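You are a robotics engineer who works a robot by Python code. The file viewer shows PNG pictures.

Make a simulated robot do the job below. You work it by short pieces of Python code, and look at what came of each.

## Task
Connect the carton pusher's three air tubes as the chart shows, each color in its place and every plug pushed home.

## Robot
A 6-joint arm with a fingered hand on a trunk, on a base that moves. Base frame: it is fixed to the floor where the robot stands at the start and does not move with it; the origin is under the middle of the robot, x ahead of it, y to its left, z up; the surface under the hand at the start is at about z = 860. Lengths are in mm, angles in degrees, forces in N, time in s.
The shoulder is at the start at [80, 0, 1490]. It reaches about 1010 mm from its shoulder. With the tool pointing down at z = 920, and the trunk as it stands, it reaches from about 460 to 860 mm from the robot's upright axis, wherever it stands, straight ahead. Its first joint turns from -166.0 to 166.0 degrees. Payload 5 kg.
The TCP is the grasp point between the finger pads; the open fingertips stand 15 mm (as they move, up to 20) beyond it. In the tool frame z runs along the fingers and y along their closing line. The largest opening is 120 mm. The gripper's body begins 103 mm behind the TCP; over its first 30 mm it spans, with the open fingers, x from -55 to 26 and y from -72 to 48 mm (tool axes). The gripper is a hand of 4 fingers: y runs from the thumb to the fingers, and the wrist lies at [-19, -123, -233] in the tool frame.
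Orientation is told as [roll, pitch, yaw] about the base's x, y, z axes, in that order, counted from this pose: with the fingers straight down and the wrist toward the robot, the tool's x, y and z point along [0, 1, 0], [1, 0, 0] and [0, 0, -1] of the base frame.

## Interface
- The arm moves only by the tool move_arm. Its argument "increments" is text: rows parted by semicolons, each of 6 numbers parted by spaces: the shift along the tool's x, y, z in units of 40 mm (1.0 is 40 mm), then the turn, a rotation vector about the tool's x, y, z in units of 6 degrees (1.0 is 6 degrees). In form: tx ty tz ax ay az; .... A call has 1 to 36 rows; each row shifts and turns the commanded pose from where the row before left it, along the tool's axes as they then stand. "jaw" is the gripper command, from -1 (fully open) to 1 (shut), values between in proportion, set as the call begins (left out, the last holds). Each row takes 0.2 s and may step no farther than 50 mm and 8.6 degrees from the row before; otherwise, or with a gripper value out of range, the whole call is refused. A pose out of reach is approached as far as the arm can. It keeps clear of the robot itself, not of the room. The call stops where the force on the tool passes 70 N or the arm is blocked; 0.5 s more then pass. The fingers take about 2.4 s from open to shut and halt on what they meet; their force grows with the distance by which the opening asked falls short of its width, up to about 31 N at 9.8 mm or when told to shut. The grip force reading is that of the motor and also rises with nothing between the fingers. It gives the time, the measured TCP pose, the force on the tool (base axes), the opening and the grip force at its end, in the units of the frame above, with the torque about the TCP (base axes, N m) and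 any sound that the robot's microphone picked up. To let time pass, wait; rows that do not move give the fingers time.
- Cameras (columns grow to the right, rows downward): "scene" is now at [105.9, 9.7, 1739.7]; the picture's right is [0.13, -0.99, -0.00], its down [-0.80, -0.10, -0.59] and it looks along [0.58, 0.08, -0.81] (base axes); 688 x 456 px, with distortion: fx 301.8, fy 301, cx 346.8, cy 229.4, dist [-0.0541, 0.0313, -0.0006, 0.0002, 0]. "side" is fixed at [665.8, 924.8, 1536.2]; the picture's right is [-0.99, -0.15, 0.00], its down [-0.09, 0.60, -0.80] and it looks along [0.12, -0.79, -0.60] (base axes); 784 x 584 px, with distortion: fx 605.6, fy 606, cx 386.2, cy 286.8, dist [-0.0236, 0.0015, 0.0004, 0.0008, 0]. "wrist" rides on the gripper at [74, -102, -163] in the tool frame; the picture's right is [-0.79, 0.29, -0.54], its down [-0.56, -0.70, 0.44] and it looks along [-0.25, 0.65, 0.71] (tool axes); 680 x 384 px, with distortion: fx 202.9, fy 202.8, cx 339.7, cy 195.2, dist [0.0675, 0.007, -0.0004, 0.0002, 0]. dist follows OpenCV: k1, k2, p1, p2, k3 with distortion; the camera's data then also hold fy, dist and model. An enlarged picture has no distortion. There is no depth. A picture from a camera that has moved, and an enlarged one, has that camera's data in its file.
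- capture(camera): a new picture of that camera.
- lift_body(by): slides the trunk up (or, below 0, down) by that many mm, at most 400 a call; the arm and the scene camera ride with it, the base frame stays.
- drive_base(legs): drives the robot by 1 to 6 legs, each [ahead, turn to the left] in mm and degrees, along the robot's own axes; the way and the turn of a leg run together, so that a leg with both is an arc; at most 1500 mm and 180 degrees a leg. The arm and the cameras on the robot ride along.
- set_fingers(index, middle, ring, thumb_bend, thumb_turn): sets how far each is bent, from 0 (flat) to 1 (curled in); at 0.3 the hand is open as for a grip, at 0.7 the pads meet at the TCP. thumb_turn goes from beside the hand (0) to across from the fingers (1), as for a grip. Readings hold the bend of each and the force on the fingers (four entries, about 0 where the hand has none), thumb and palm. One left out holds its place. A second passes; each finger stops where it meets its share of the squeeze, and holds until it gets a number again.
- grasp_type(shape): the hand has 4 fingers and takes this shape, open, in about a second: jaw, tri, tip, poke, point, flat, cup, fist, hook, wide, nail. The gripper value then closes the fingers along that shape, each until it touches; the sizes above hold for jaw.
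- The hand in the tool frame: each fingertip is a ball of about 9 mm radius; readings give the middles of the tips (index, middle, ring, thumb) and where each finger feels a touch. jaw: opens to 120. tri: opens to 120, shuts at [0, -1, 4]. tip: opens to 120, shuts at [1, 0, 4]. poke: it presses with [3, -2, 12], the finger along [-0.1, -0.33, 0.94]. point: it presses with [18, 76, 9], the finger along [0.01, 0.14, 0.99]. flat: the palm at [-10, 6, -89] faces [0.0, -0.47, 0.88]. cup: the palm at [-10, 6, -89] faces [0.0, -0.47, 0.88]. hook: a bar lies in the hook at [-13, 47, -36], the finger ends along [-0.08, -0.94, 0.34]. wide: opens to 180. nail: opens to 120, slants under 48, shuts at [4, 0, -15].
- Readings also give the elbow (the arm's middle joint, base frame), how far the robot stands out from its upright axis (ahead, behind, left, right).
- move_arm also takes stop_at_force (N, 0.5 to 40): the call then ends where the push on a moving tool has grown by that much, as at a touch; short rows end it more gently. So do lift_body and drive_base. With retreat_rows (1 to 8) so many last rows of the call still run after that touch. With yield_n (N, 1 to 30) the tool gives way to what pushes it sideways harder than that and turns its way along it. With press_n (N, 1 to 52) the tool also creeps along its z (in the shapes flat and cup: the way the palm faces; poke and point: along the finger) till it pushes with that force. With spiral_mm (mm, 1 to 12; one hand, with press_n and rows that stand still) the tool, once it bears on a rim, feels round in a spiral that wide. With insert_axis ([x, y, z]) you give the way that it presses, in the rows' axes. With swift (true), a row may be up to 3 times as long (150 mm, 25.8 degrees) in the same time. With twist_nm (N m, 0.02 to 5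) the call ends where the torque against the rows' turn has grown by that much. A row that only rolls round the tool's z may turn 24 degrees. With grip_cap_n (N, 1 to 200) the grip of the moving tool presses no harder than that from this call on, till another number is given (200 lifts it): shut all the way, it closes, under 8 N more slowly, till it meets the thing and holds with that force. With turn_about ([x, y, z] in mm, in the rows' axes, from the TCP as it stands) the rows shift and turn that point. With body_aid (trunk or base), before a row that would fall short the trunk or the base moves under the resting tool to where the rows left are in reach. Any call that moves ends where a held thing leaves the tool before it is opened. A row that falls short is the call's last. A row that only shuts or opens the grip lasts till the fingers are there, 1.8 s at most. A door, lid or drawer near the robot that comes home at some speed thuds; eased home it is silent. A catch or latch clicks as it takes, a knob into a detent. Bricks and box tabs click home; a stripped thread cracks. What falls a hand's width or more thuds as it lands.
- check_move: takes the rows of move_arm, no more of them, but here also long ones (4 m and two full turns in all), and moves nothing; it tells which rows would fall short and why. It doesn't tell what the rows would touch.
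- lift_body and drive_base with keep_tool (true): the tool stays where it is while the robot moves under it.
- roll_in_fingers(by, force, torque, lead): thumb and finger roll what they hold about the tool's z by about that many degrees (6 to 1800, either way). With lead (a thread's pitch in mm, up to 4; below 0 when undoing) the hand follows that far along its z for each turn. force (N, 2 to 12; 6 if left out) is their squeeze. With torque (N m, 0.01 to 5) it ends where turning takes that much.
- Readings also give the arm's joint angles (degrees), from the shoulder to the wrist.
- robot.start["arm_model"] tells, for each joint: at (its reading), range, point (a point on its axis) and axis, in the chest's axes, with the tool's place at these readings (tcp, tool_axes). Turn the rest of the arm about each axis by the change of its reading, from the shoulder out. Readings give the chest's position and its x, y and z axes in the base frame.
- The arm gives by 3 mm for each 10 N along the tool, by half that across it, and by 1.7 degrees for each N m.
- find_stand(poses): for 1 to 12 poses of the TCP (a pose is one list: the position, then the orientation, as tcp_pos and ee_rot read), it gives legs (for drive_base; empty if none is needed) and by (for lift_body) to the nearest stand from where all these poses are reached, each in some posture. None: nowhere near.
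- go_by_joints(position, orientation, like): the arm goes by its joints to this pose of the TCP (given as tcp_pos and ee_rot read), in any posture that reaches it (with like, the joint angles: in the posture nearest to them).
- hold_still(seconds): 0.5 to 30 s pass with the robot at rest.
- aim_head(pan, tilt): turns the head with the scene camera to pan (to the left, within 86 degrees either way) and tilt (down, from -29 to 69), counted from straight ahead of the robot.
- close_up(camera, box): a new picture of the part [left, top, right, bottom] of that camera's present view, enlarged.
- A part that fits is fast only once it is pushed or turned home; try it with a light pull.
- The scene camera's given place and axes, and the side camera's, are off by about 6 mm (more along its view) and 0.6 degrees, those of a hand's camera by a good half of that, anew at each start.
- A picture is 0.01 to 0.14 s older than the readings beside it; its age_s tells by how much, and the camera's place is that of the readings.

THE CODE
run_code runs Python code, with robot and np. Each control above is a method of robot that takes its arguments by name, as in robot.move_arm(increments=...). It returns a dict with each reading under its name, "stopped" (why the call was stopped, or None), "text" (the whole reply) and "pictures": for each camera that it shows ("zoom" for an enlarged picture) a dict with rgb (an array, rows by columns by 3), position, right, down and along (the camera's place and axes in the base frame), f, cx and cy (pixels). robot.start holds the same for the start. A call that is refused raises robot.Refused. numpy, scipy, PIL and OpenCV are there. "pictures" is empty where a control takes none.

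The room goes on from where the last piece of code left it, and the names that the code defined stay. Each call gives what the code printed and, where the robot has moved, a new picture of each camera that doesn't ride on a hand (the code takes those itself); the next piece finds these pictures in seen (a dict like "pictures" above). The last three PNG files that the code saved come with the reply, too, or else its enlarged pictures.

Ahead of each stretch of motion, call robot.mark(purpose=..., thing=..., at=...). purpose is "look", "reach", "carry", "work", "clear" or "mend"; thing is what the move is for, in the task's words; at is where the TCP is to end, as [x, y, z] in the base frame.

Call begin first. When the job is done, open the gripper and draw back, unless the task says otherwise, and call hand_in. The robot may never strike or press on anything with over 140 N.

Request:
begin()

```text
The code runs in /workdir/runs/start0.
time: 0.0
tcp_pos: [536.4, -351.1, 1146.5]
ee_rot: [0.0, -0.1, 0.0]
contact_force: [0.3, -0.2, 0.1]
wrist_torque: [-0.01, -0.04, 0.03]
finger_gap: 119.7
grip_force: 0.0
shape: jaw
bend: [0.3, 0.3, 0.3, 0.3, 0.97]
finger forces: [0.0, 0.0, 0.0, 0.0, 0.0, 0.0]
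fingertips: [[8.1, 67.9, 3.9], [-14.2, 69.1, 5.2], [-36.1, 69.7, 0.1], [0.1, -68.5, 1.7]]
joint angles: [48.0, 30.2, 0.0, 106.8, 28.0, -108.0, -32.2]
elbow: [239.4, -179.8, 1155.4]
trunk travel left (down, up): [-769.0, 71.0]
robot x, y, heading: [0.6, -1.1, 0.1]
stands out: [629.0, 296.0, 338.0, 424.0]
chest position: [0.7, -0.0, 1490.1]
chest axes: [[1.0, 0.0, -0.0001], [0.0, 1.0, 0.0001], [0.0001, -0.0001, 1.0]]
head pan, tilt: [7.4, 54.1]
at 0 s; pictures: scene, side
```

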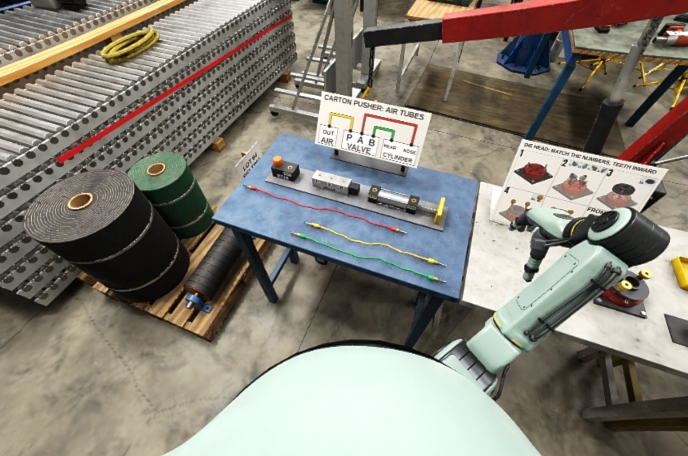

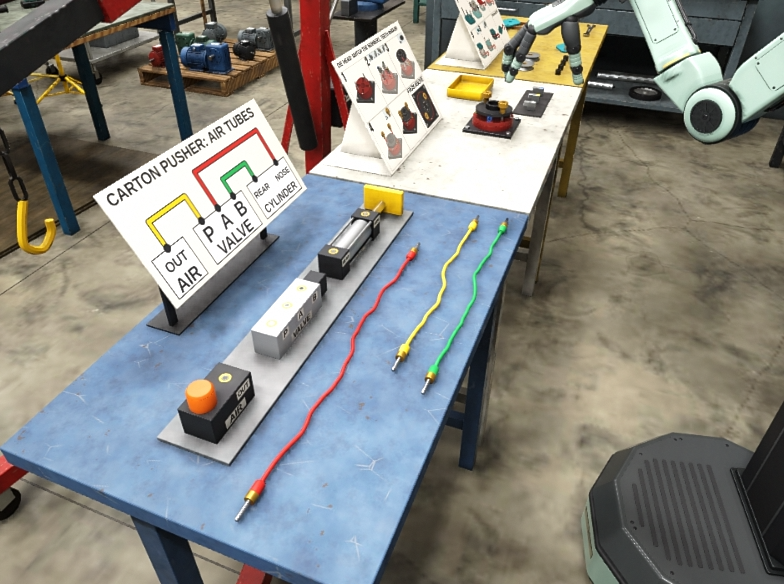

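```python
import numpy as np, cv2
from PIL import Image
print({k:v for k,v in robot.start.items() if k not in('pictures','text')})
for k,p in robot.start['pictures'].items():
    print(k,{a:b for a,b in p.items() if a!='rgb'})
def save(p,n): Image.fromarray(p['rgb']).save(n)
r=robot.close_up(camera='scene',box=[300,80,450,180]); z1=r['pictures']['zoom']; save(z1,'a.png')
r=robot.close_up(camera='scene',box=[230,140,470,300]); z2=r['pictures']['zoom']; save(z2,'b.png')
r=robot.close_up(camera='side',box=[140,170,540,540]); z3=r['pictures']['zoom']; save(z3,'c.png')
print({a:b for a,b in z3.items() if a!='rgb'},z3['rgb'].shape)
```

```text
{'stopped': None, 'time': 0.0, 'tcp_pos': [536.4, -351.1, 1146.5], 'ee_rot': [0.0, -0.1, 0.0], 'contact_force': [0.3, -0.2, 0.1], 'wrist_torque': [-0.01, -0.04, 0.03], 'finger_gap': 119.7, 'grip_force': 0.0, 'shape': 'jaw', 'bend': [0.3, 0.3, 0.3, 0.3, 0.97], 'finger forces': [0.0, 0.0, 0.0, 0.0, 0.0, 0.0], 'fingertips': [[8.1, 67.9, 3.9], [-14.2, 69.1, 5.2], [-36.1, 69.7, 0.1], [0.1, -68.5, 1.7]], 'joint angles': [48.0, 30.2, 0.0, 106.8, 28.0, -108.0, -32.2], 'elbow': [239.4, -179.8, 1155.4], 'trunk travel left (down, up)': [-769.0, 71.0], 'robot x, y, heading': [0.6, -1.1, 0.1], 'stands out': [629.0, 296.0, 338.0, 424.0], 'chest position': [0.7, -0.0, 1490.1], 'chest axes': [[1.0, 0.0, -0.0001], [0.0, 1.0, 0.0001], [0.0001, -0.0001, 1.0]], 'head pan, tilt': [7.4, 54.1], 'arm_model': {'at': [47.98, 30.16, 0.0, 106.78, 28.02, -107.97, -32.23], 'range': [[-164.0, 164.0], [-66.0, 124.0], [0.0, 0.0], [2.0, 147.0], [-164.0, 164.0], [-115.0, 115.0], [-172.0, 172.0]], 'point': [[79.9, 0.2, 105.1], [79.9, 0.2, 0.1], [121.0, -45.4, -105.5], [239.3, -176.7, -332.4], [307.9, -252.8, -279.4], [413.5, -370.0, -110.5], [455.6, -370.0, -166.4]], 'axis':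 [[0.0001, -0.0001, -1.0], [-0.7429, -0.6694, 0.0], [0.0, 0.0, 0.0], [-0.7429, -0.6694, 0.0], [0.457, -0.5071, 0.7308], [-0.426, -0.846, -0.3207], [0.6017, -0.0003, -0.7987]], 'slides': [False, False, False, False, False, False, False], 'tcp': [536.4, -350.7, -343.5], 'tool_axes': [[0.0001, 1.0, -0.0003], [1.0, -0.0001, -0.0001], [-0.0001, -0.0003, -1.0]]}}
scene {'position': array([ 105.9,    9.7, 1739.7]), 'right': array([ 1.293e-01, -9.916e-01, -1.000e-04]), 'down': array([-0.8037, -0.1047, -0.5858]), 'along': array([ 0.5809,  0.0758, -0.8104]), 'f': 301.8, 'cx': 346.8, 'cy': 229.4, 'fy': 301.0, 'dist': array([-0.0541,  0.0313, -0.0006,  0.0002,  0.    ]), 'model': 'radial', 'age_s': 0.046}
wrist {'position': array([ 435.6, -278.1, 1309.8]), 'right': array([ 0.2888, -0.7898,  0.5411]), 'down': array([-0.7012, -0.5594, -0.4422]), 'along': array([ 0.6519, -0.2517, -0.7153]), 'f': 202.9, 'cx': 339.7, 'cy': 195.2, 'fy': 202.8, 'dist': array([ 0.0675,  0.007 , -0.0004,  0.0002,  0.    ]), 'model': 'radial', 'age_s': 0.045}
side {'position': array([ 665.8,  924.8, 1536.2]), 'right': array([-0.988 , -0.1547,  0.    ]), 'down': array([-0.0932,  0.5953, -0.7981]), 'along': array([ 0.1235, -0.7885, -0.6025]), 'f': 605.6, 'cx': 386.2, 'cy': 286.8, 'fy': 606.0, 'dist': array([-0.0236,  0.0015,  0.0004,  0.0008,  0.    ]), 'model': 'radial', 'age_s': 0.035}
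{'position': array([ 665.8,  924.8, 1536.2]), 'right': array([-0.988 , -0.1547,  0.    ]), 'down': array([-0.0932,  0.5953, -0.7981]), 'along': array([ 0.1235, -0.7885, -0.6025]), 'f': 950.7, 'cx': 465.7, 'cy': 184.3, 'age_s': 0.035} (585, 784, 3)
at 0 s; pictures: a.png, b.png, c.png
```

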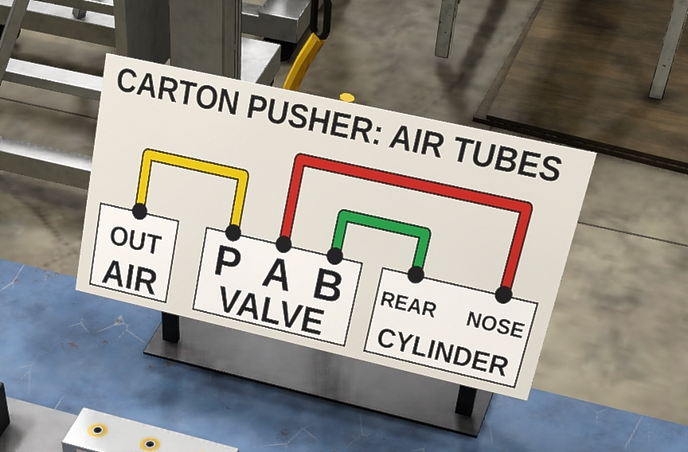

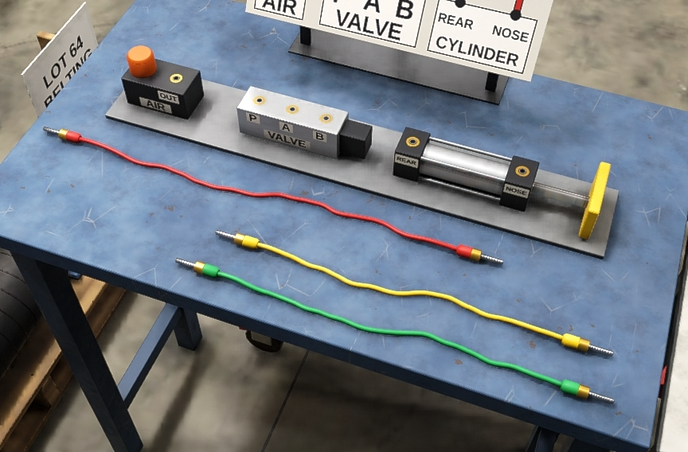

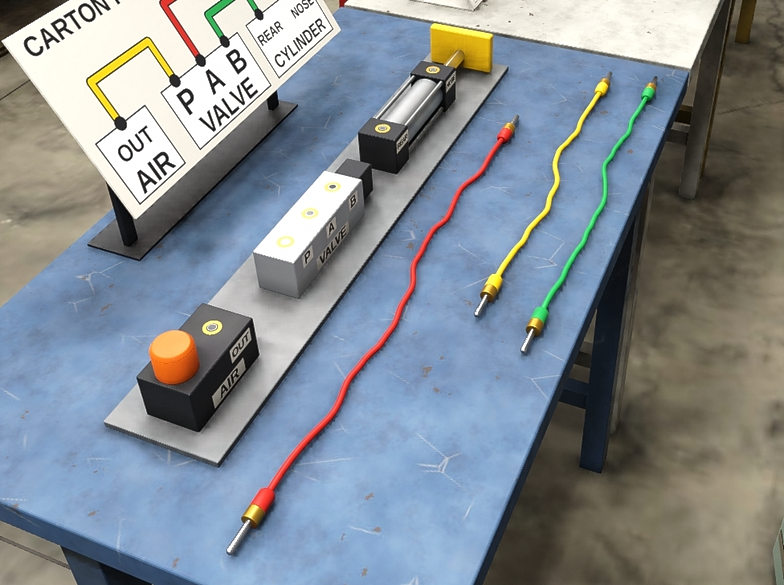

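```python
def zoom(cam,box,name=None):
    z=robot.close_up(camera=cam,box=box)['pictures']['zoom']
    if name: save(z,name)
    return z
Z={}
Z['s1']=zoom('scene',[235,145,335,215],'a.png')
Z['s2']=zoom('scene',[305,160,415,235],'b.png')
Z['s3']=zoom('scene',[360,215,460,290],'c.png')
for k in Z: print({a:b for a,b in Z[k].items() if a!='rgb'},Z[k]['rgb'].shape)
```

```text
{'position': array([ 105.9,    9.7, 1739.7]), 'right': array([ 1.293e-01, -9.916e-01, -1.000e-04]), 'down': array([-0.8037, -0.1047, -0.5858]), 'along': array([ 0.5809,  0.0758, -0.8104]), 'f': 1921.7, 'cx': 741.0, 'cy': 544.2, 'age_s': 0.046} (452, 688, 3)
{'position': array([ 105.9,    9.7, 1739.7]), 'right': array([ 1.293e-01, -9.916e-01, -1.000e-04]), 'down': array([-0.8037, -0.1047, -0.5858]), 'along': array([ 0.5809,  0.0758, -0.8104]), 'f': 1805.7, 'cx': 264.4, 'cy': 418.4, 'age_s': 0.046} (452, 688, 3)
{'position': array([ 105.9,    9.7, 1739.7]), 'right': array([ 1.293e-01, -9.916e-01, -1.000e-04]), 'down': array([-0.8037, -0.1047, -0.5858]), 'along': array([ 0.5809,  0.0758, -0.8104]), 'f': 1799.8, 'cx': -35.9, 'cy': 86.5, 'age_s': 0.046} (452, 688, 3)
at 0 s; pictures: a.png, b.png, c.png
```

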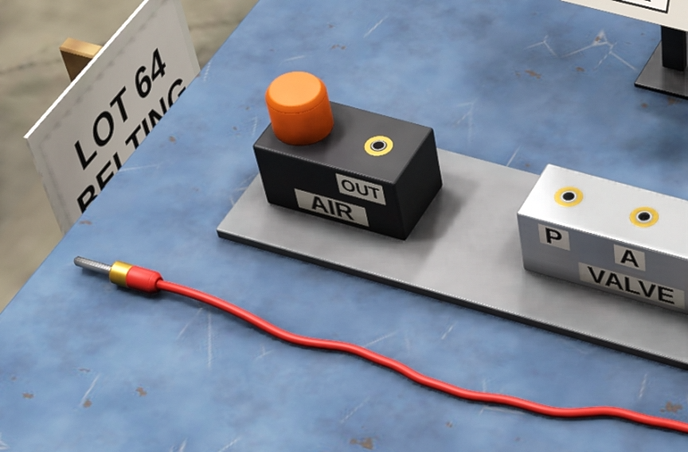

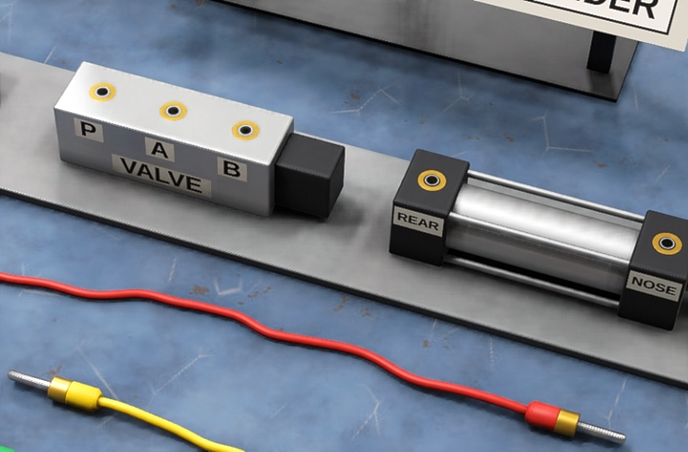

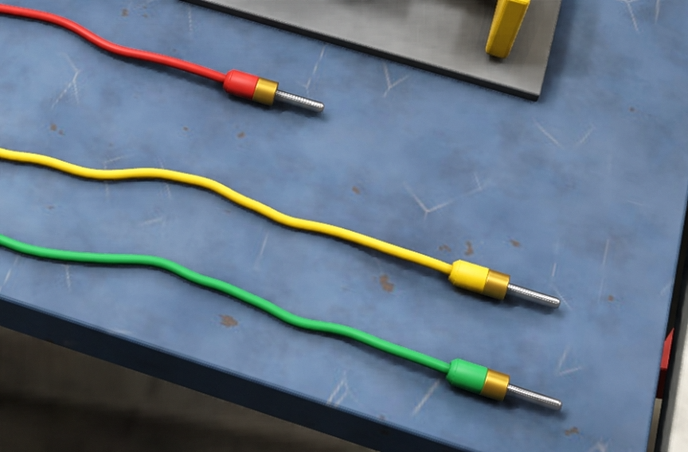

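```python
Z['d1']=zoom('side',[170,350,330,530],'a.png')
Z['d2']=zoom('side',[240,200,420,340],'b.png')
Z['d3']=zoom('side',[370,320,470,400],'c.png')
for k in Z: print({a:b for a,b in Z[k].items() if a!='rgb'},Z[k]['rgb'].shape)
```

```text
{'position': array([ 105.9,    9.7, 1739.7]), 'right': array([ 1.293e-01, -9.916e-01, -1.000e-04]), 'down': array([-0.8037, -0.1047, -0.5858]), 'along': array([ 0.5809,  0.0758, -0.8104]), 'f': 1921.7, 'cx': 741.0, 'cy': 544.2, 'age_s': 0.046} (452, 688, 3)
{'position': array([ 105.9,    9.7, 1739.7]), 'right': array([ 1.293e-01, -9.916e-01, -1.000e-04]), 'down': array([-0.8037, -0.1047, -0.5858]), 'along': array([ 0.5809,  0.0758, -0.8104]), 'f': 1805.7, 'cx': 264.4, 'cy': 418.4, 'age_s': 0.046} (452, 688, 3)
{'position': array([ 105.9,    9.7, 1739.7]), 'right': array([ 1.293e-01, -9.916e-01, -1.000e-04]), 'down': array([-0.8037, -0.1047, -0.5858]), 'along': array([ 0.5809,  0.0758, -0.8104]), 'f': 1799.8, 'cx': -35.9, 'cy': 86.5, 'age_s': 0.046} (452, 688, 3)
{'position': array([ 665.8,  924.8, 1536.2]), 'right': array([-0.988 , -0.1547,  0.    ]), 'down': array([-0.0932,  0.5953, -0.7981]), 'along': array([ 0.1235, -0.7885, -0.6025]), 'f': 1951.3, 'cx': 833.6, 'cy': -203.7, 'age_s': 0.035} (585, 784, 3)
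{'position': array([ 665.8,  924.8, 1536.2]), 'right': array([-0.988 , -0.1547,  0.    ]), 'down': array([-0.0932,  0.5953, -0.7981]), 'along': array([ 0.1235, -0.7885, -0.6025]), 'f': 2525.7, 'cx': 627.0, 'cy': 362.7, 'age_s': 0.035} (585, 784, 3)
{'position': array([ 665.8,  924.8, 1536.2]), 'right': array([-0.988 , -0.1547,  0.    ]), 'down': array([-0.0932,  0.5953, -0.7981]), 'along': array([ 0.1235, -0.7885, -0.6025]), 'f': 4425.2, 'cx': 144.8, 'cy': -242.4, 'age_s': 0.035} (585, 784, 3)
at 0 s; pictures: a.png, b.png, c.png
```

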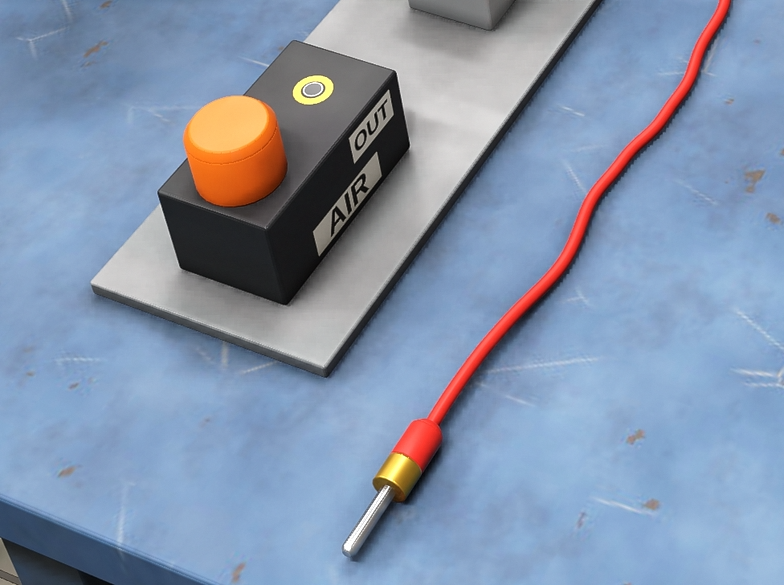

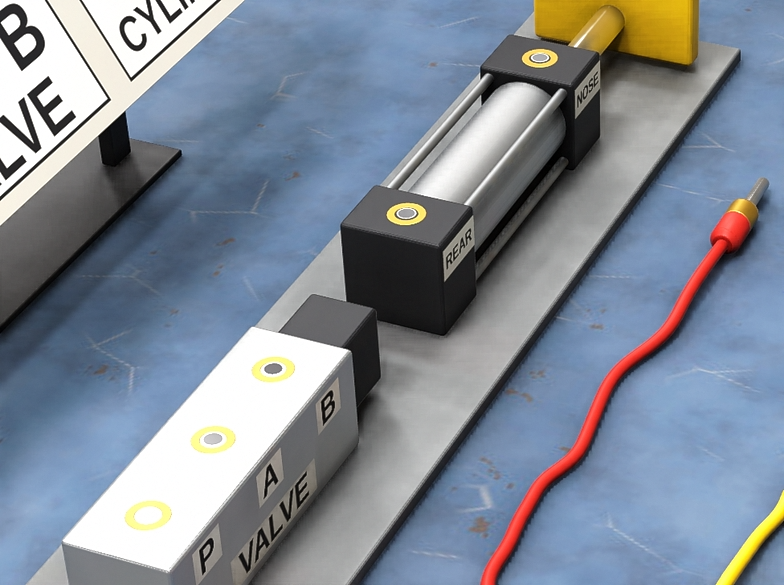

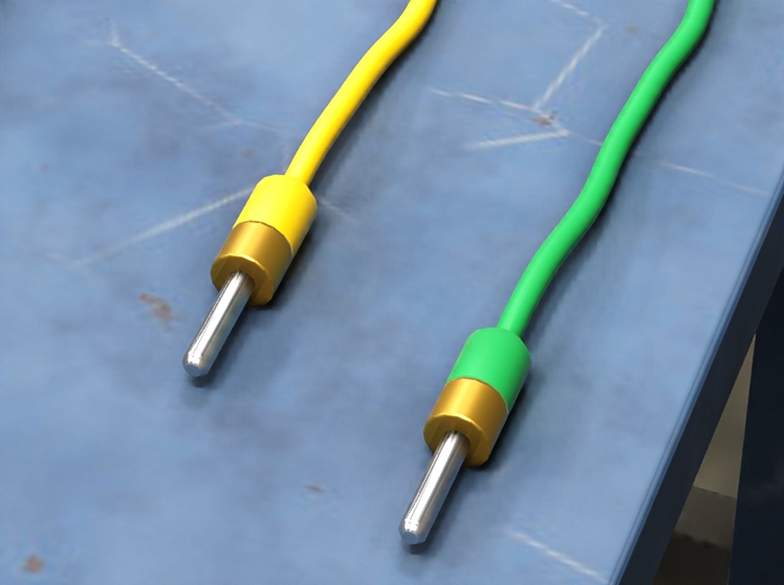

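```python
Z['d4']=zoom('side',[400,200,530,280],'a.png')
Z['s4']=zoom('scene',[275,205,355,260],'b.png')
def ray(p,uv):
    u,v=uv
    if 'dist' in p and p['dist'] is not None:
        K=np.array([[p['f'],0,p['cx']],[0,p.get('fy',p['f']),p['cy']],[0,0,1]])
        x,y=cv2.undistortPoints(np.array([[[u,v]]],float),K,np.array(p['dist']))[0,0]
    else:
        x=(u-p['cx'])/p['f']; y=(v-p['cy'])/p['f']
    d=np.array(p['along'])+x*np.array(p['right'])+y*np.array(p['down'])
    return np.array(p['position'],float),d/np.linalg.norm(d)
def proj(p,X):
    d=np.array(X,float)-p['position']
    z=d@p['along']; x=d@p['right']/z; y=d@p['down']/z
    if 'dist' in p and p['dist'] is not None:
        k1,k2,p1,p2,k3=p['dist']; r2=x*x+y*y; s=1+k1*r2+k2*r2*r2+k3*r2**3
        x,y=x*s+2*p1*x*y+p2*(r2+2*x*x), y*s+p1*(r2+2*y*y)+2*p2*x*y
    return np.array([p['cx']+p['f']*x,p['cy']+p.get('fy',p['f'])*y])
def tri(*obs):
    A=np.zeros((3,3));b=np.zeros(3);rs=[]
    for p,uv in obs:
        o,d=ray(p,uv);M=np.eye(3)-np.outer(d,d);A+=M;b+=M@o;rs.append((o,M))
    X=np.linalg.solve(A,b)
    return X,[round(float(np.linalg.norm(M@(X-o))),1) for o,M in rs]
def onz(p,uv,z):
    o,d=ray(p,uv);return o+d*(z-o[2])/d[2]
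np.set_printoptions(precision=2,suppress=True)
obs={'OUT':[('s1',(378.5,146)),('d1',(313,90))],
'P':[('s2',(102.5,92)),('d2',(148,515))],
'A':[('s2',(173.5,111)),('d2',(213,439))],
'B':[('s2',(245.5,130.5)),('d2',(273,369))],
'REAR':[('s2',(431.5,181)),('d2',(406.5,213.5))],
'NOSE':[('s2',(666.5,244)),('d2',(540,58))],
'rL_tip':[('s1',(75,261)),('d1',(348,551))],
'rL_back':[('s1',(160,284)),('d1',(431,424))],
'rR_tip':[('s2',(625,439)),('d2',(764,182))],
'rR_back':[('s2',(526,410)),('d2',(722,243))],
'yL_tip':[('s2',(9,374)),('d3',(195,366))],
'plate_corner':[('s1',(218,231)),('d1',(327,368))],
}
for k,o in obs.items(): print(k,*tri(*[(Z[a],uv) for a,uv in o]))
```

```text
OUT [987.23 354.19 905.28] [4.1, 4.1]
P [958.05 226.87 904.84] [3.9, 3.9]
A [946.82 177.8  904.64] [3.8, 3.8]
B [935.68 128.88 904.22] [3.8, 3.8]
REAR [907.53   6.17 903.3 ] [3.8, 3.8]
NOSE [ 874.12 -141.52  902.02] [3.4, 3.4]
rL_tip [910.06 539.96 856.38] [4.6, 4.6]
rL_back [897.24 480.4  856.19] [4.1, 4.1]
rR_tip [ 759.39 -125.78  851.15] [3.1, 3.1]
rR_back [772.44 -65.6  853.31] [3.7, 3.7]
yL_tip [757.31 251.5  855.78] [4.1, 4.1]
plate_corner [949.79 459.12 853.51] [3.9, 3.9]
at 0 s; pictures: a.png, b.png
```

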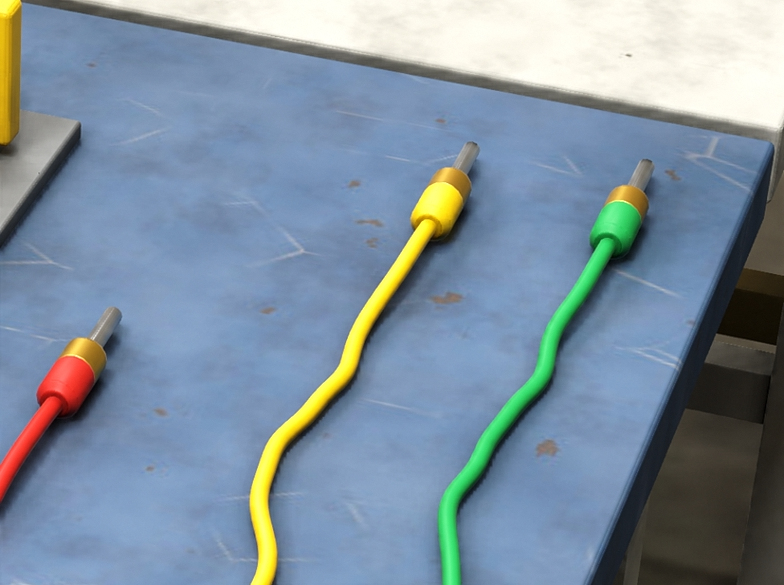

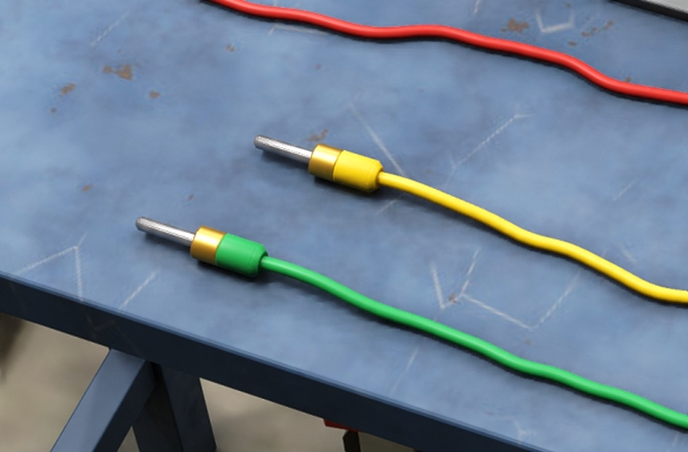

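```python
Z['h1']=zoom('side',[480,0,640,110],'a.png')
Z['h2']=zoom('scene',[490,185,640,300],'b.png')
w=robot.capture(camera='wrist')['pictures']['wrist']; Z['w0']=w
Image.fromarray(w['rgb']).resize((1360,768),Image.LANCZOS).save('c.png')
from scipy.spatial.transform import Rotation as Ro
R0=np.array([[0,1,0],[1,0,0],[0,0,-1]],float).T
def Rof(rpy): return Ro.from_euler('xyz',rpy,degrees=True).as_matrix()@R0
def rpyof(R): return Ro.from_matrix(R@R0.T).as_euler('xyz',degrees=True)
st=robot.start
for t in st['fingertips']:
    X=np.array(st['tcp_pos'])+Rof(st['ee_rot'])@t
    print(X,proj(Z['h1'],X),proj(Z['h2'],X),proj(w,X)*2)
```

```text
[ 604.31 -343.   1142.72] [157.6  383.95] [133.55 152.  ] [695.21 377.02]
[ 605.51 -365.3  1141.42] [153.82 370.31] [168.02 155.3 ] [722.44 396.97]
[ 606.1  -387.2  1146.52] [153.45 342.32] [207.04 153.34] [754.36 412.17]
[ 467.9  -351.   1144.68] [491.12 389.34] [195.3  339.62] [620.21 630.75]
at 0 s; pictures: a.png, b.png, c.png
```

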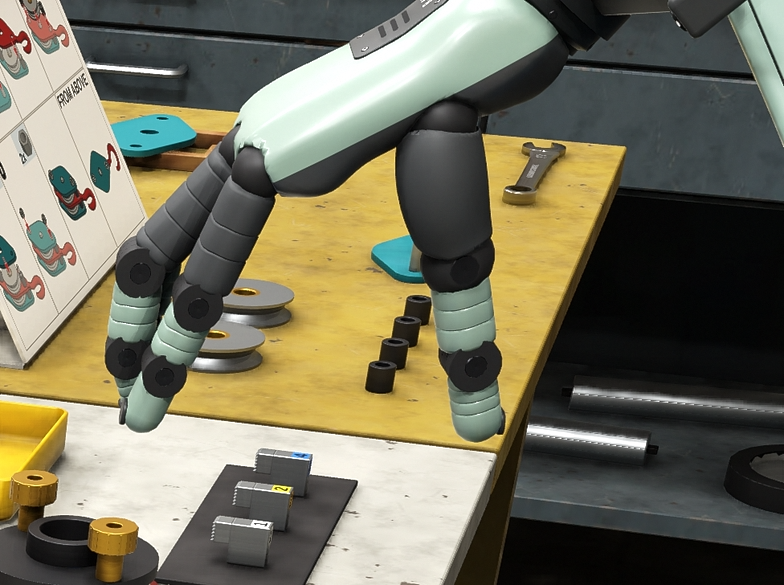

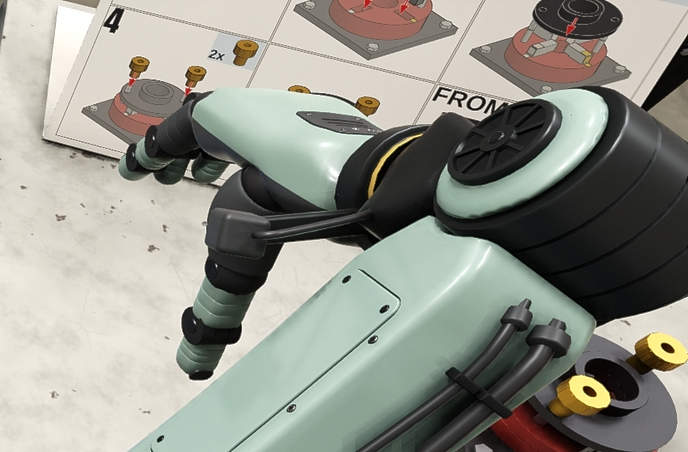

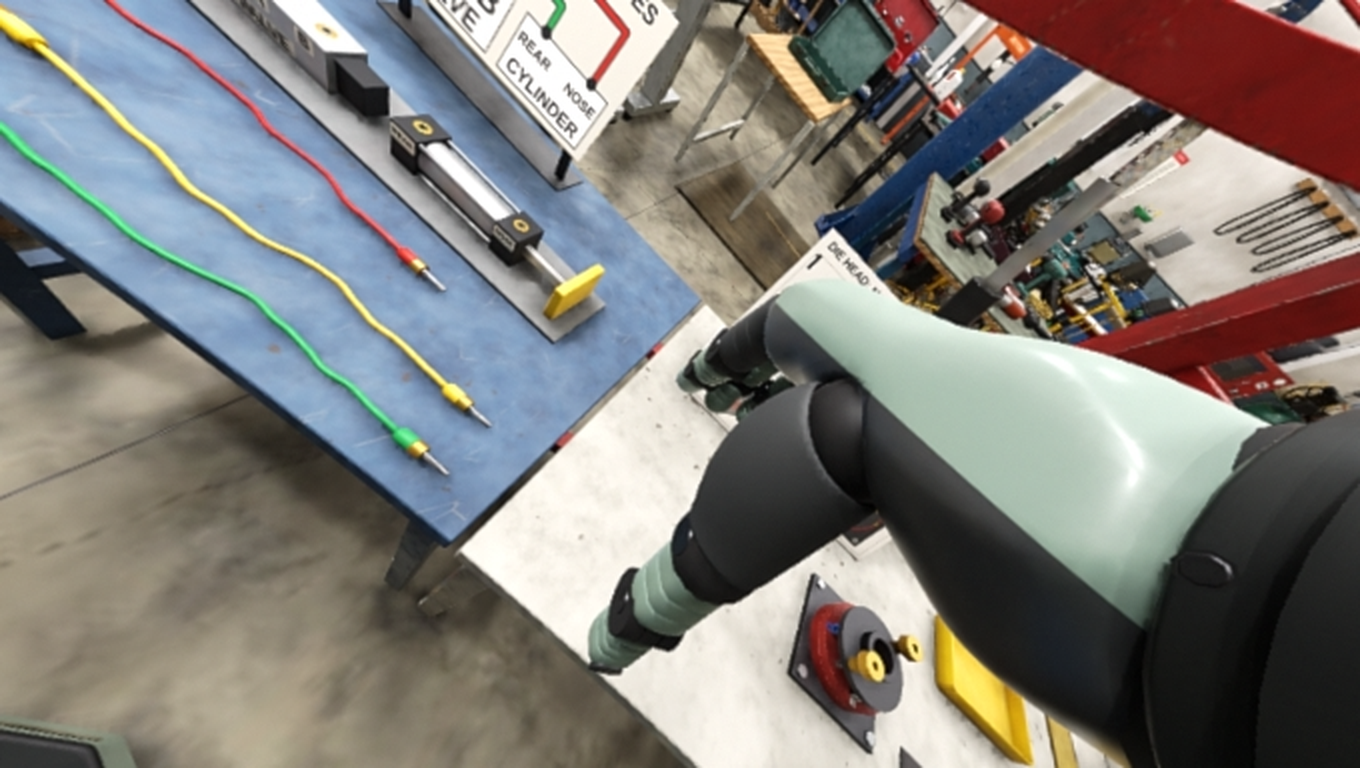

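```python
Z['w1']=zoom('wrist',[170,110,290,245],'a.png')
Z['w2']=zoom('wrist',[140,0,290,130],'b.png')
Z['h3']=zoom('side',[490,40,600,100],'c.png')
for k in ['w1','w2','h3']: print({a:b for a,b in Z[k].items() if a!='rgb'},Z[k]['rgb'].shape)
```

```text
{'position': array([ 435.6, -278.1, 1309.8]), 'right': array([ 0.29, -0.79,  0.54]), 'down': array([-0.7 , -0.56, -0.44]), 'along': array([ 0.65, -0.25, -0.72]), 'f': 586.0, 'cx': 644.7, 'cy': 242.0, 'age_s': 0.045} (385, 680, 3)
{'position': array([ 435.6, -278.1, 1309.8]), 'right': array([ 0.29, -0.79,  0.54]), 'down': array([-0.7 , -0.56, -0.44]), 'along': array([ 0.65, -0.25, -0.72]), 'f': 638.0, 'cx': 706.8, 'cy': 576.4, 'age_s': 0.045} (385, 680, 3)
{'position': array([ 665.8,  924.8, 1536.2]), 'right': array([-0.99, -0.15,  0.  ]), 'down': array([-0.09,  0.6 , -0.8 ]), 'along': array([ 0.12, -0.79, -0.6 ]), 'f': 4277.3, 'cx': -735.0, 'cy': 1830.4, 'age_s': 0.035} (585, 784, 3)
at 0 s; pictures: a.png, b.png, c.png
```

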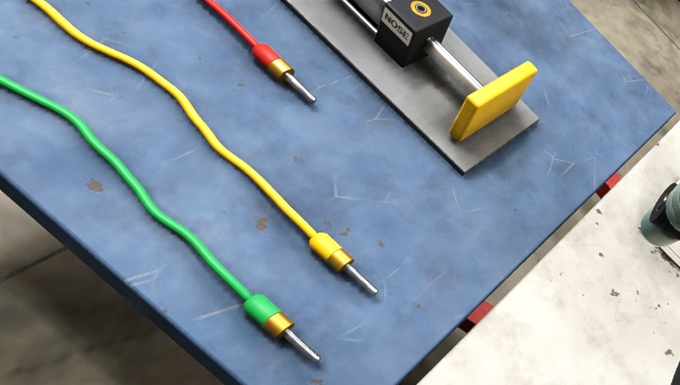

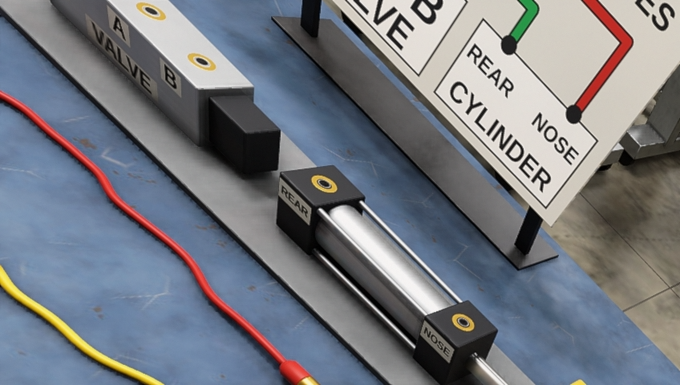

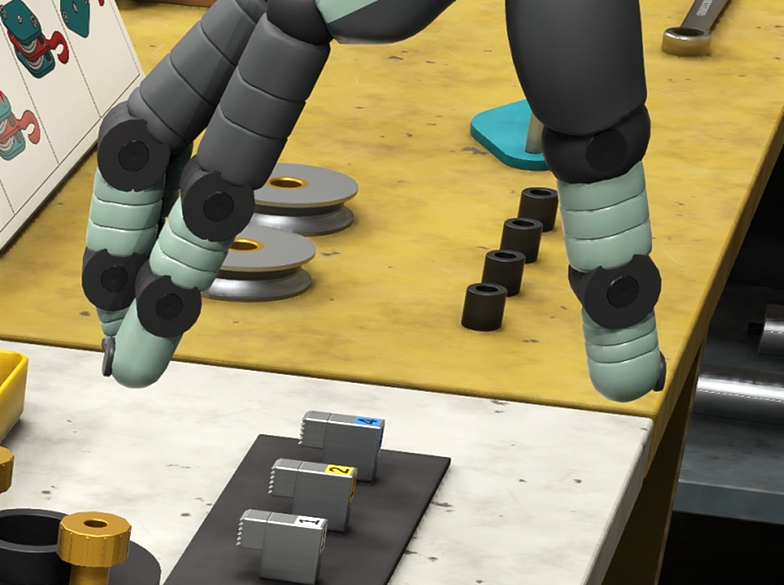

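```python
Z['h4']=zoom('scene',[505,220,580,290],'a.png')
Z['w3']=zoom('wrist',[280,160,400,345],'b.png')
Z['d5']=zoom('side',[225,470,285,530],'c.png')
for k in ['h4','w3','d5']: print({a:b for a,b in Z[k].items() if a!='rgb'},Z[k]['rgb'].shape)
for t in st['fingertips']:
    X=np.array(st['tcp_pos'])+Rof(st['ee_rot'])@t
    print(X,proj(Z['h3'],X),proj(Z['h4'],X),proj(Z['w3'],X))
```

```text
{'position': array([ 105.9,    9.7, 1739.7]), 'right': array([ 0.13, -0.99, -0.  ]), 'down': array([-0.8 , -0.1 , -0.59]), 'along': array([ 0.58,  0.08, -0.81]), 'f': 1901.7, 'cx': -911.8, 'cy': 60.0, 'age_s': 0.046} (452, 688, 3)
{'position': array([ 435.6, -278.1, 1309.8]), 'right': array([ 0.29, -0.79,  0.54]), 'down': array([-0.7 , -0.56, -0.44]), 'along': array([ 0.65, -0.25, -0.72]), 'f': 434.1, 'cx': 339.3, 'cy': 75.0, 'age_s': 0.045} (385, 680, 3)
{'position': array([ 665.8,  924.8, 1536.2]), 'right': array([-0.99, -0.15,  0.  ]), 'down': array([-0.09,  0.6 , -0.8 ]), 'along': array([ 0.12, -0.79, -0.6 ]), 'f': 5827.1, 'cx': 1660.9, 'cy': -1766.5, 'age_s': 0.035} (585, 784, 3)
[ 604.31 -343.   1142.72] [158.94 316.8 ] [143.36  24.52] [356.2   60.68]
[ 605.51 -365.3  1141.42] [153.42 296.92] [199.99  29.94] [385.31  82.03]
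[ 606.1  -387.2  1146.52] [152.88 256.08] [264.08  26.72] [419.28  98.25]
[ 467.9  -351.   1144.68] [645.38 324.66] [244.79 332.71] [277.46 326.19]
at 0 s; pictures: a.png, b.png, c.png
```

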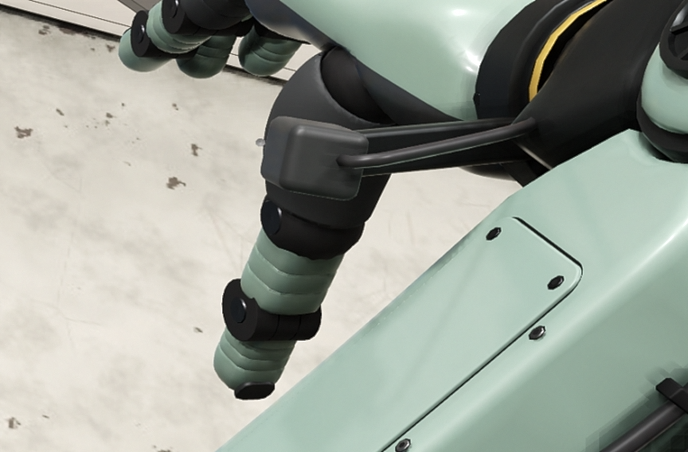

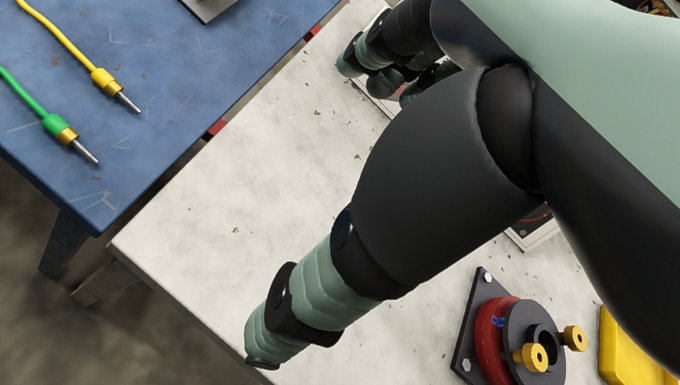

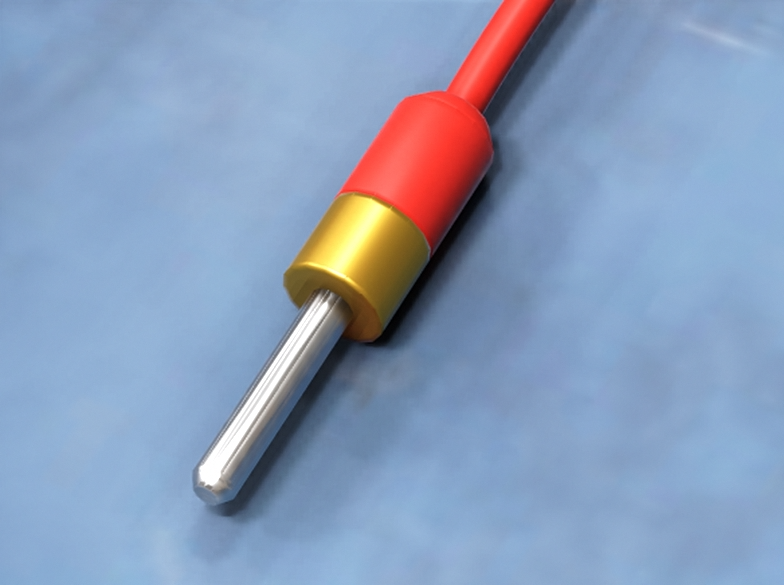

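```python
from scipy.optimize import least_squares
CAL={c:np.zeros(6) for c in('scene','side','wrist')}
def camof(k): return {'s':'scene','d':'side','w':'wrist'}[k[0]] if k[0]!='h' else {'h1':'side','h3':'side','h2':'scene','h4':'scene'}[k]
def fix(p,c):
    # c: shift (mm) and turn (deg) in the camera's own axes
    if isinstance(c,str): c=CAL[c]
    M=np.array([p['right'],p['down'],p['along']],float).T
    U,_,Vt=np.linalg.svd(M);M=U@Vt
    M2=M@Ro.from_rotvec(c[3:],degrees=True).as_matrix()
    q=dict(p);q['position']=np.array(p['position'])+M@c[:3];q['right'],q['down'],q['along']=M2.T
    return q
obs={'OUT':[('s1',(378.5,146)),('d1',(313,90))],
'P':[('s2',(102.5,92)),('d2',(148,515))],
'A':[('s2',(173.5,111)),('d2',(213,439)),('w2',(150.5,11.5))],
'B':[('s2',(245.5,130.5)),('d2',(273,369)),('w2',(201.5,62))],
'REAR':[('s2',(431.5,181)),('d2',(406.5,213.5)),('w2',(324,184.5))],
'NOSE':[('s2',(666.5,244)),('d2',(540,58)),('w2',(463,322.5)),('w1',(420,9))],
'rL_tip':[('s1',(76,261)),('d5',(210,492))],
'rR_tip':[('s3',(323,107)),('d4',(114,314)),('w1',(312.5,99))],
'yR_tip':[('s3',(559,303)),('d4',(472,148)),('w1',(375,291))],
'gR_tip':[('s3',(561,405)),('d4',(647,165)),('w1',(318,359))],
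'yL_tip':[('s4',(257,142)),('d3',(195,367))],
'gL_tip':[('s4',(138,223)),('d3',(412,534))],
'rR_back':[('s3',(225,79)),('d4',(53,402)),('w1',(256,46))],
'yR_back':[('s3',(451,269)),('d4',(428,226)),('w1',(314,237))],
'gR_back':[('s3',(448,368)),('d4',(607,243)),('w1',(248,299))],
'rL_back':[('s1',(160,284)),('d5',(457,112))],
'yL_back':[('s4',(380,178)),('d3',(294,187))],
'gL_back':[('s4',(264,262)),('d3',(508,339))],
'pc1':[('s1',(218,231)),('d1',(327,368))],
'pc2':[('s3',(540,93)),('d4',(80,123)),('w1',(463,171))],
}
tips=[np.array(st['tcp_pos'])+Rof(st['ee_rot'])@t for t in st['fingertips']]
known=[('h3',tips[0],(137,361),3),('h3',tips[3],(622,369),3),('h4',tips[0],(141,50),3),('h4',tips[1],(201,55),3),('h4',tips[3],(243,366),4),('w3',tips[0],(351,62),2),('w3',tips[3],(271,332),6)]
names=list(obs)
def BA():
    X0=np.array([tri(*[(Z[a],uv) for a,uv in obs[k]])[0] for k in names])
    def res(v):
        C={'scene':v[0:6],'side':v[6:12],'wrist':v[12:18]};X=dict(zip(names,v[18:].reshape(-1,3)));r=[]
        F={k:fix(Z[k],C[camof(k)]) for k in set([a for o in obs.values() for a,_ in o]+[k[0] for k in known])}
        for k in names:
            for a,uv in obs[k]:
                s=(1.0 if k[0] in 'OPABRN' else 2.0)*max(1,Z[a]['f']/2500)*(2 if 'back' in k else 1)
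                r+=list((proj(F[a],X[k])-uv)/s)
        for a,P,uv,s in known: r+=list((proj(F[a],P)-uv)/s)
        for c,s in(('scene',1),('side',1),('wrist',.55)):
            r+=list(C[c][:3]/(np.array([3.5,3.5,6])*s))+list(C[c][3:]/(.4*s))
        for grp in(['P','A','B'],['REAR','NOSE'],['pc1','pc2'],[k for k in names if 'tip' in k],[k for k in names if 'back' in k]):
            z=np.array([X[k][2] for k in grp]);r+=list((z-z.mean())/.4)
        return np.array(r)
    s=least_squares(res,np.r_[np.zeros(18),X0.ravel()])
    return s
s=BA();v=s.x
CAL.update(scene=v[0:6],side=v[6:12],wrist=v[12:18]);print(CAL,s.cost,len(s.fun))
PT=dict(zip(names,v[18:].reshape(-1,3)))
cov=np.linalg.inv(s.jac.T@s.jac);sd=np.sqrt(np.diag(cov))[18:].reshape(-1,3)
for k,d in zip(names,sd): print(k,PT[k],d)
for k in('rL','rR','yL','yR','gL','gR'):
    d=PT[k+'_tip']-PT[k+'_back'];print(k,np.linalg.norm(d),np.degrees(np.arctan2(d[1],d[0])))
```

```text
{'scene': array([ 2.52, -3.89,  0.61,  0.41, -0.12, -0.14]), 'side': array([ 1.99, -1.49, -0.94,  0.42,  0.17, -0.06]), 'wrist': array([ 1.9 , -0.63, -0.39,  0.03,  0.21,  0.15])} 8.60115386641312 155
OUT [982.97 353.34 920.22] [2.33 2.55 1.61]
P [953.88 227.07 920.32] [2.06 2.16 1.45]
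A [942.6  178.52 920.39] [1.95 2.   1.44]
B [931.49 130.   920.31] [1.87 1.87 1.42]
REAR [903.36   8.43 920.08] [1.67 1.55 1.36]
NOSE [ 869.63 -137.07  920.1 ] [1.47 1.23 1.35]
rL_tip [907.13 537.39 870.68] [2.51 3.06 1.43]
rR_tip [ 756.21 -120.46  870.65] [1.47 1.39 1.4 ]
yR_tip [ 639.84 -251.9   870.68] [1.19 1.19 1.4 ]
gR_tip [ 577.11 -249.36  870.69] [1.11 1.13 1.39]
yL_tip [755.32 250.75 870.63] [1.81 2.11 1.41]
gL_tip [704.57 292.11 870.72] [1.8  2.18 1.4 ]
rR_back [769.41 -62.1  871.47] [2.01 2.03 1.58]
yR_back [ 653.06 -193.53  871.46] [1.75 1.83 1.59]
gR_back [ 590.65 -190.42  871.48] [1.62 1.73 1.58]
rL_back [893.97 478.96 871.46] [2.63 3.08 1.6 ]
yL_back [741.74 192.23 871.48] [2.05 2.31 1.59]
gL_back [690.45 233.14 871.5 ] [2.   2.34 1.58]
pc1 [945.5  457.59 869.61] [2.53 2.9  1.73]
pc2 [ 783.42 -249.22  869.72] [1.5  1.42 1.7 ]
rL 59.9029602909919 77.30211482792919
rR 59.84125092487534 -102.74902154436262
yL 60.08101494609912 76.93353981735608
yR 59.85055189227297 -102.76088615151325
gL 60.644749424274885 76.52836691820802
gR 60.4796234667474 -102.94520230311699
at 0 s; pictures: none, as the robot has not moved
```

```python
F=lambda k:fix(Z[k],camof(k))
U=np.array([np.cos(np.radians(77)),np.sin(np.radians(77)),0]);N=np.array([U[1],-U[0],0]);UP=np.array([0,0,1.])
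def un(X): d=np.array(X)-PT['A'];return np.array([d@U,d@N,X[2]])
for k in PT: print(k,un(PT[k]))
# plug profile from scene zoom (green right)
g=F('s3')
for nm,uv in dict(tip=(562,405),collar_face=(506,387),collar_back=(485,380),back=(448,368)).items(): print(nm,un(onz(g,uv,871)))
dist=np.linalg.norm(PT['gR_back']-g['position']);print('mm/px',((PT['gR_back']-g['position'])@g['along'])/g['f'])
d5=F('d5');print('mm/px d5',((PT['rL_back']-d5['position'])@d5['along'])/d5['f'])
S0=fix(st['pictures']['scene'],'scene');D0=fix(st['pictures']['side'],'side')
cz=fix(z1,'scene')
for nm,a,b in [('chartTL',(106,54),(93,197)),('chartTR',(597,152),(254,98)),('chartBL',(77,290),(168,307)),('chartBR',(527,400),(305,189))]:
    X,e=tri((cz,a),(D0,b));print(nm,un(X),X,e)
for nm,uv in dict(FL=(213,218),FR=(460,298),BR=(479,179),BL=(280,134)).items(): X=onz(S0,uv,863);print('table',nm,X,un(X))
X,e=tri((F('s1'),(297,92)),(F('d1'),(230,123)));print('knob',un(X),e)
print(robot.start['text'])
```

```text
OUT [179.42   0.01 920.22]
P [ 49.84   0.07 920.32]
A [  0.     0.   920.39]
B [-49.77   0.1  920.31]
REAR [-174.56    0.03  920.08]
NOSE [-323.91   -0.1   920.1 ]
rL_tip [ 341.69 -115.28  870.68]
rR_tip [-333.25 -114.36  870.65]
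yR_tip [-487.49 -198.18  870.68]
gR_tip [-499.13 -259.87  870.69]
yL_tip [  28.24 -198.73  870.63]
gL_tip [  57.13 -257.47  870.72]
rR_back [-273.41 -114.62  871.47]
yR_back [-427.65 -198.43  871.46]
gR_back [-438.66 -259.93  871.48]
rL_back [ 281.8  -114.97  871.46]
yL_back [ -31.83 -198.79  871.48]
gL_back [  -3.5  -257.97  871.5 ]
pc1 [272.57 -59.95 869.61]
pc2 [-452.58  -58.87  869.72]
tip [-499.64 -259.96  871.  ]
collar_face [-469.86 -259.88  871.  ]
collar_back [-458.56 -259.7   871.  ]
back [-438.55 -259.57  871.  ]
mm/px 0.5377495863164181
mm/px d5 0.13366815290845202
chartTL [ 120.61  218.3  1136.99] [1182.44  246.93 1136.99] [0.6, 0.6]
chartTR [-299.08  216.59 1140.02] [1086.36 -161.61 1140.02] [0.3, 0.3]
chartBL [122.19 128.97 963.45] [1095.75  268.57  963.45] [4.8, 4.8]
chartBR [-298.54  121.15  964.77] [ 993.48 -139.62  964.77] [0.4, 0.4]
table FL [734.84 598.02 863.  ] [ 362.01 -296.8   863.  ]
table FR [ 531.49 -291.71  863.  ] [-550.66 -294.79  863.  ]
table BR [1079.84 -417.59  863.  ] [-549.96  267.82  863.  ]
table BL [1265.07  482.49  863.  ] [368.72 245.83 863.  ]
knob [230.77   0.25 948.48] [0.4, 0.4]
time: 0.0
tcp_pos: [536.4, -351.1, 1146.5]
ee_rot: [0.0, -0.1, 0.0]
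contact_force: [0.3, -0.2, 0.1]
wrist_torque: [-0.01, -0.04, 0.03]
finger_gap: 119.7
grip_force: 0.0
shape: jaw
bend: [0.3, 0.3, 0.3, 0.3, 0.97]
finger forces: [0.0, 0.0, 0.0, 0.0, 0.0, 0.0]
fingertips: [[8.1, 67.9, 3.9], [-14.2, 69.1, 5.2], [-36.1, 69.7, 0.1], [0.1, -68.5, 1.7]]
joint angles: [48.0, 30.2, 0.0, 106.8, 28.0, -108.0, -32.2]
elbow: [239.4, -179.8, 1155.4]
trunk travel left (down, up): [-769.0, 71.0]
robot x, y, heading: [0.6, -1.1, 0.1]
stands out: [629.0, 296.0, 338.0, 424.0]
chest position: [0.7, -0.0, 1490.1]
chest axes: [[1.0, 0.0, -0.0001], [0.0, 1.0, 0.0001], [0.0001, -0.0001, 1.0]]
head pan, tilt: [7.4, 54.1]
at 0 s; pictures: none, as the robot has not moved
```

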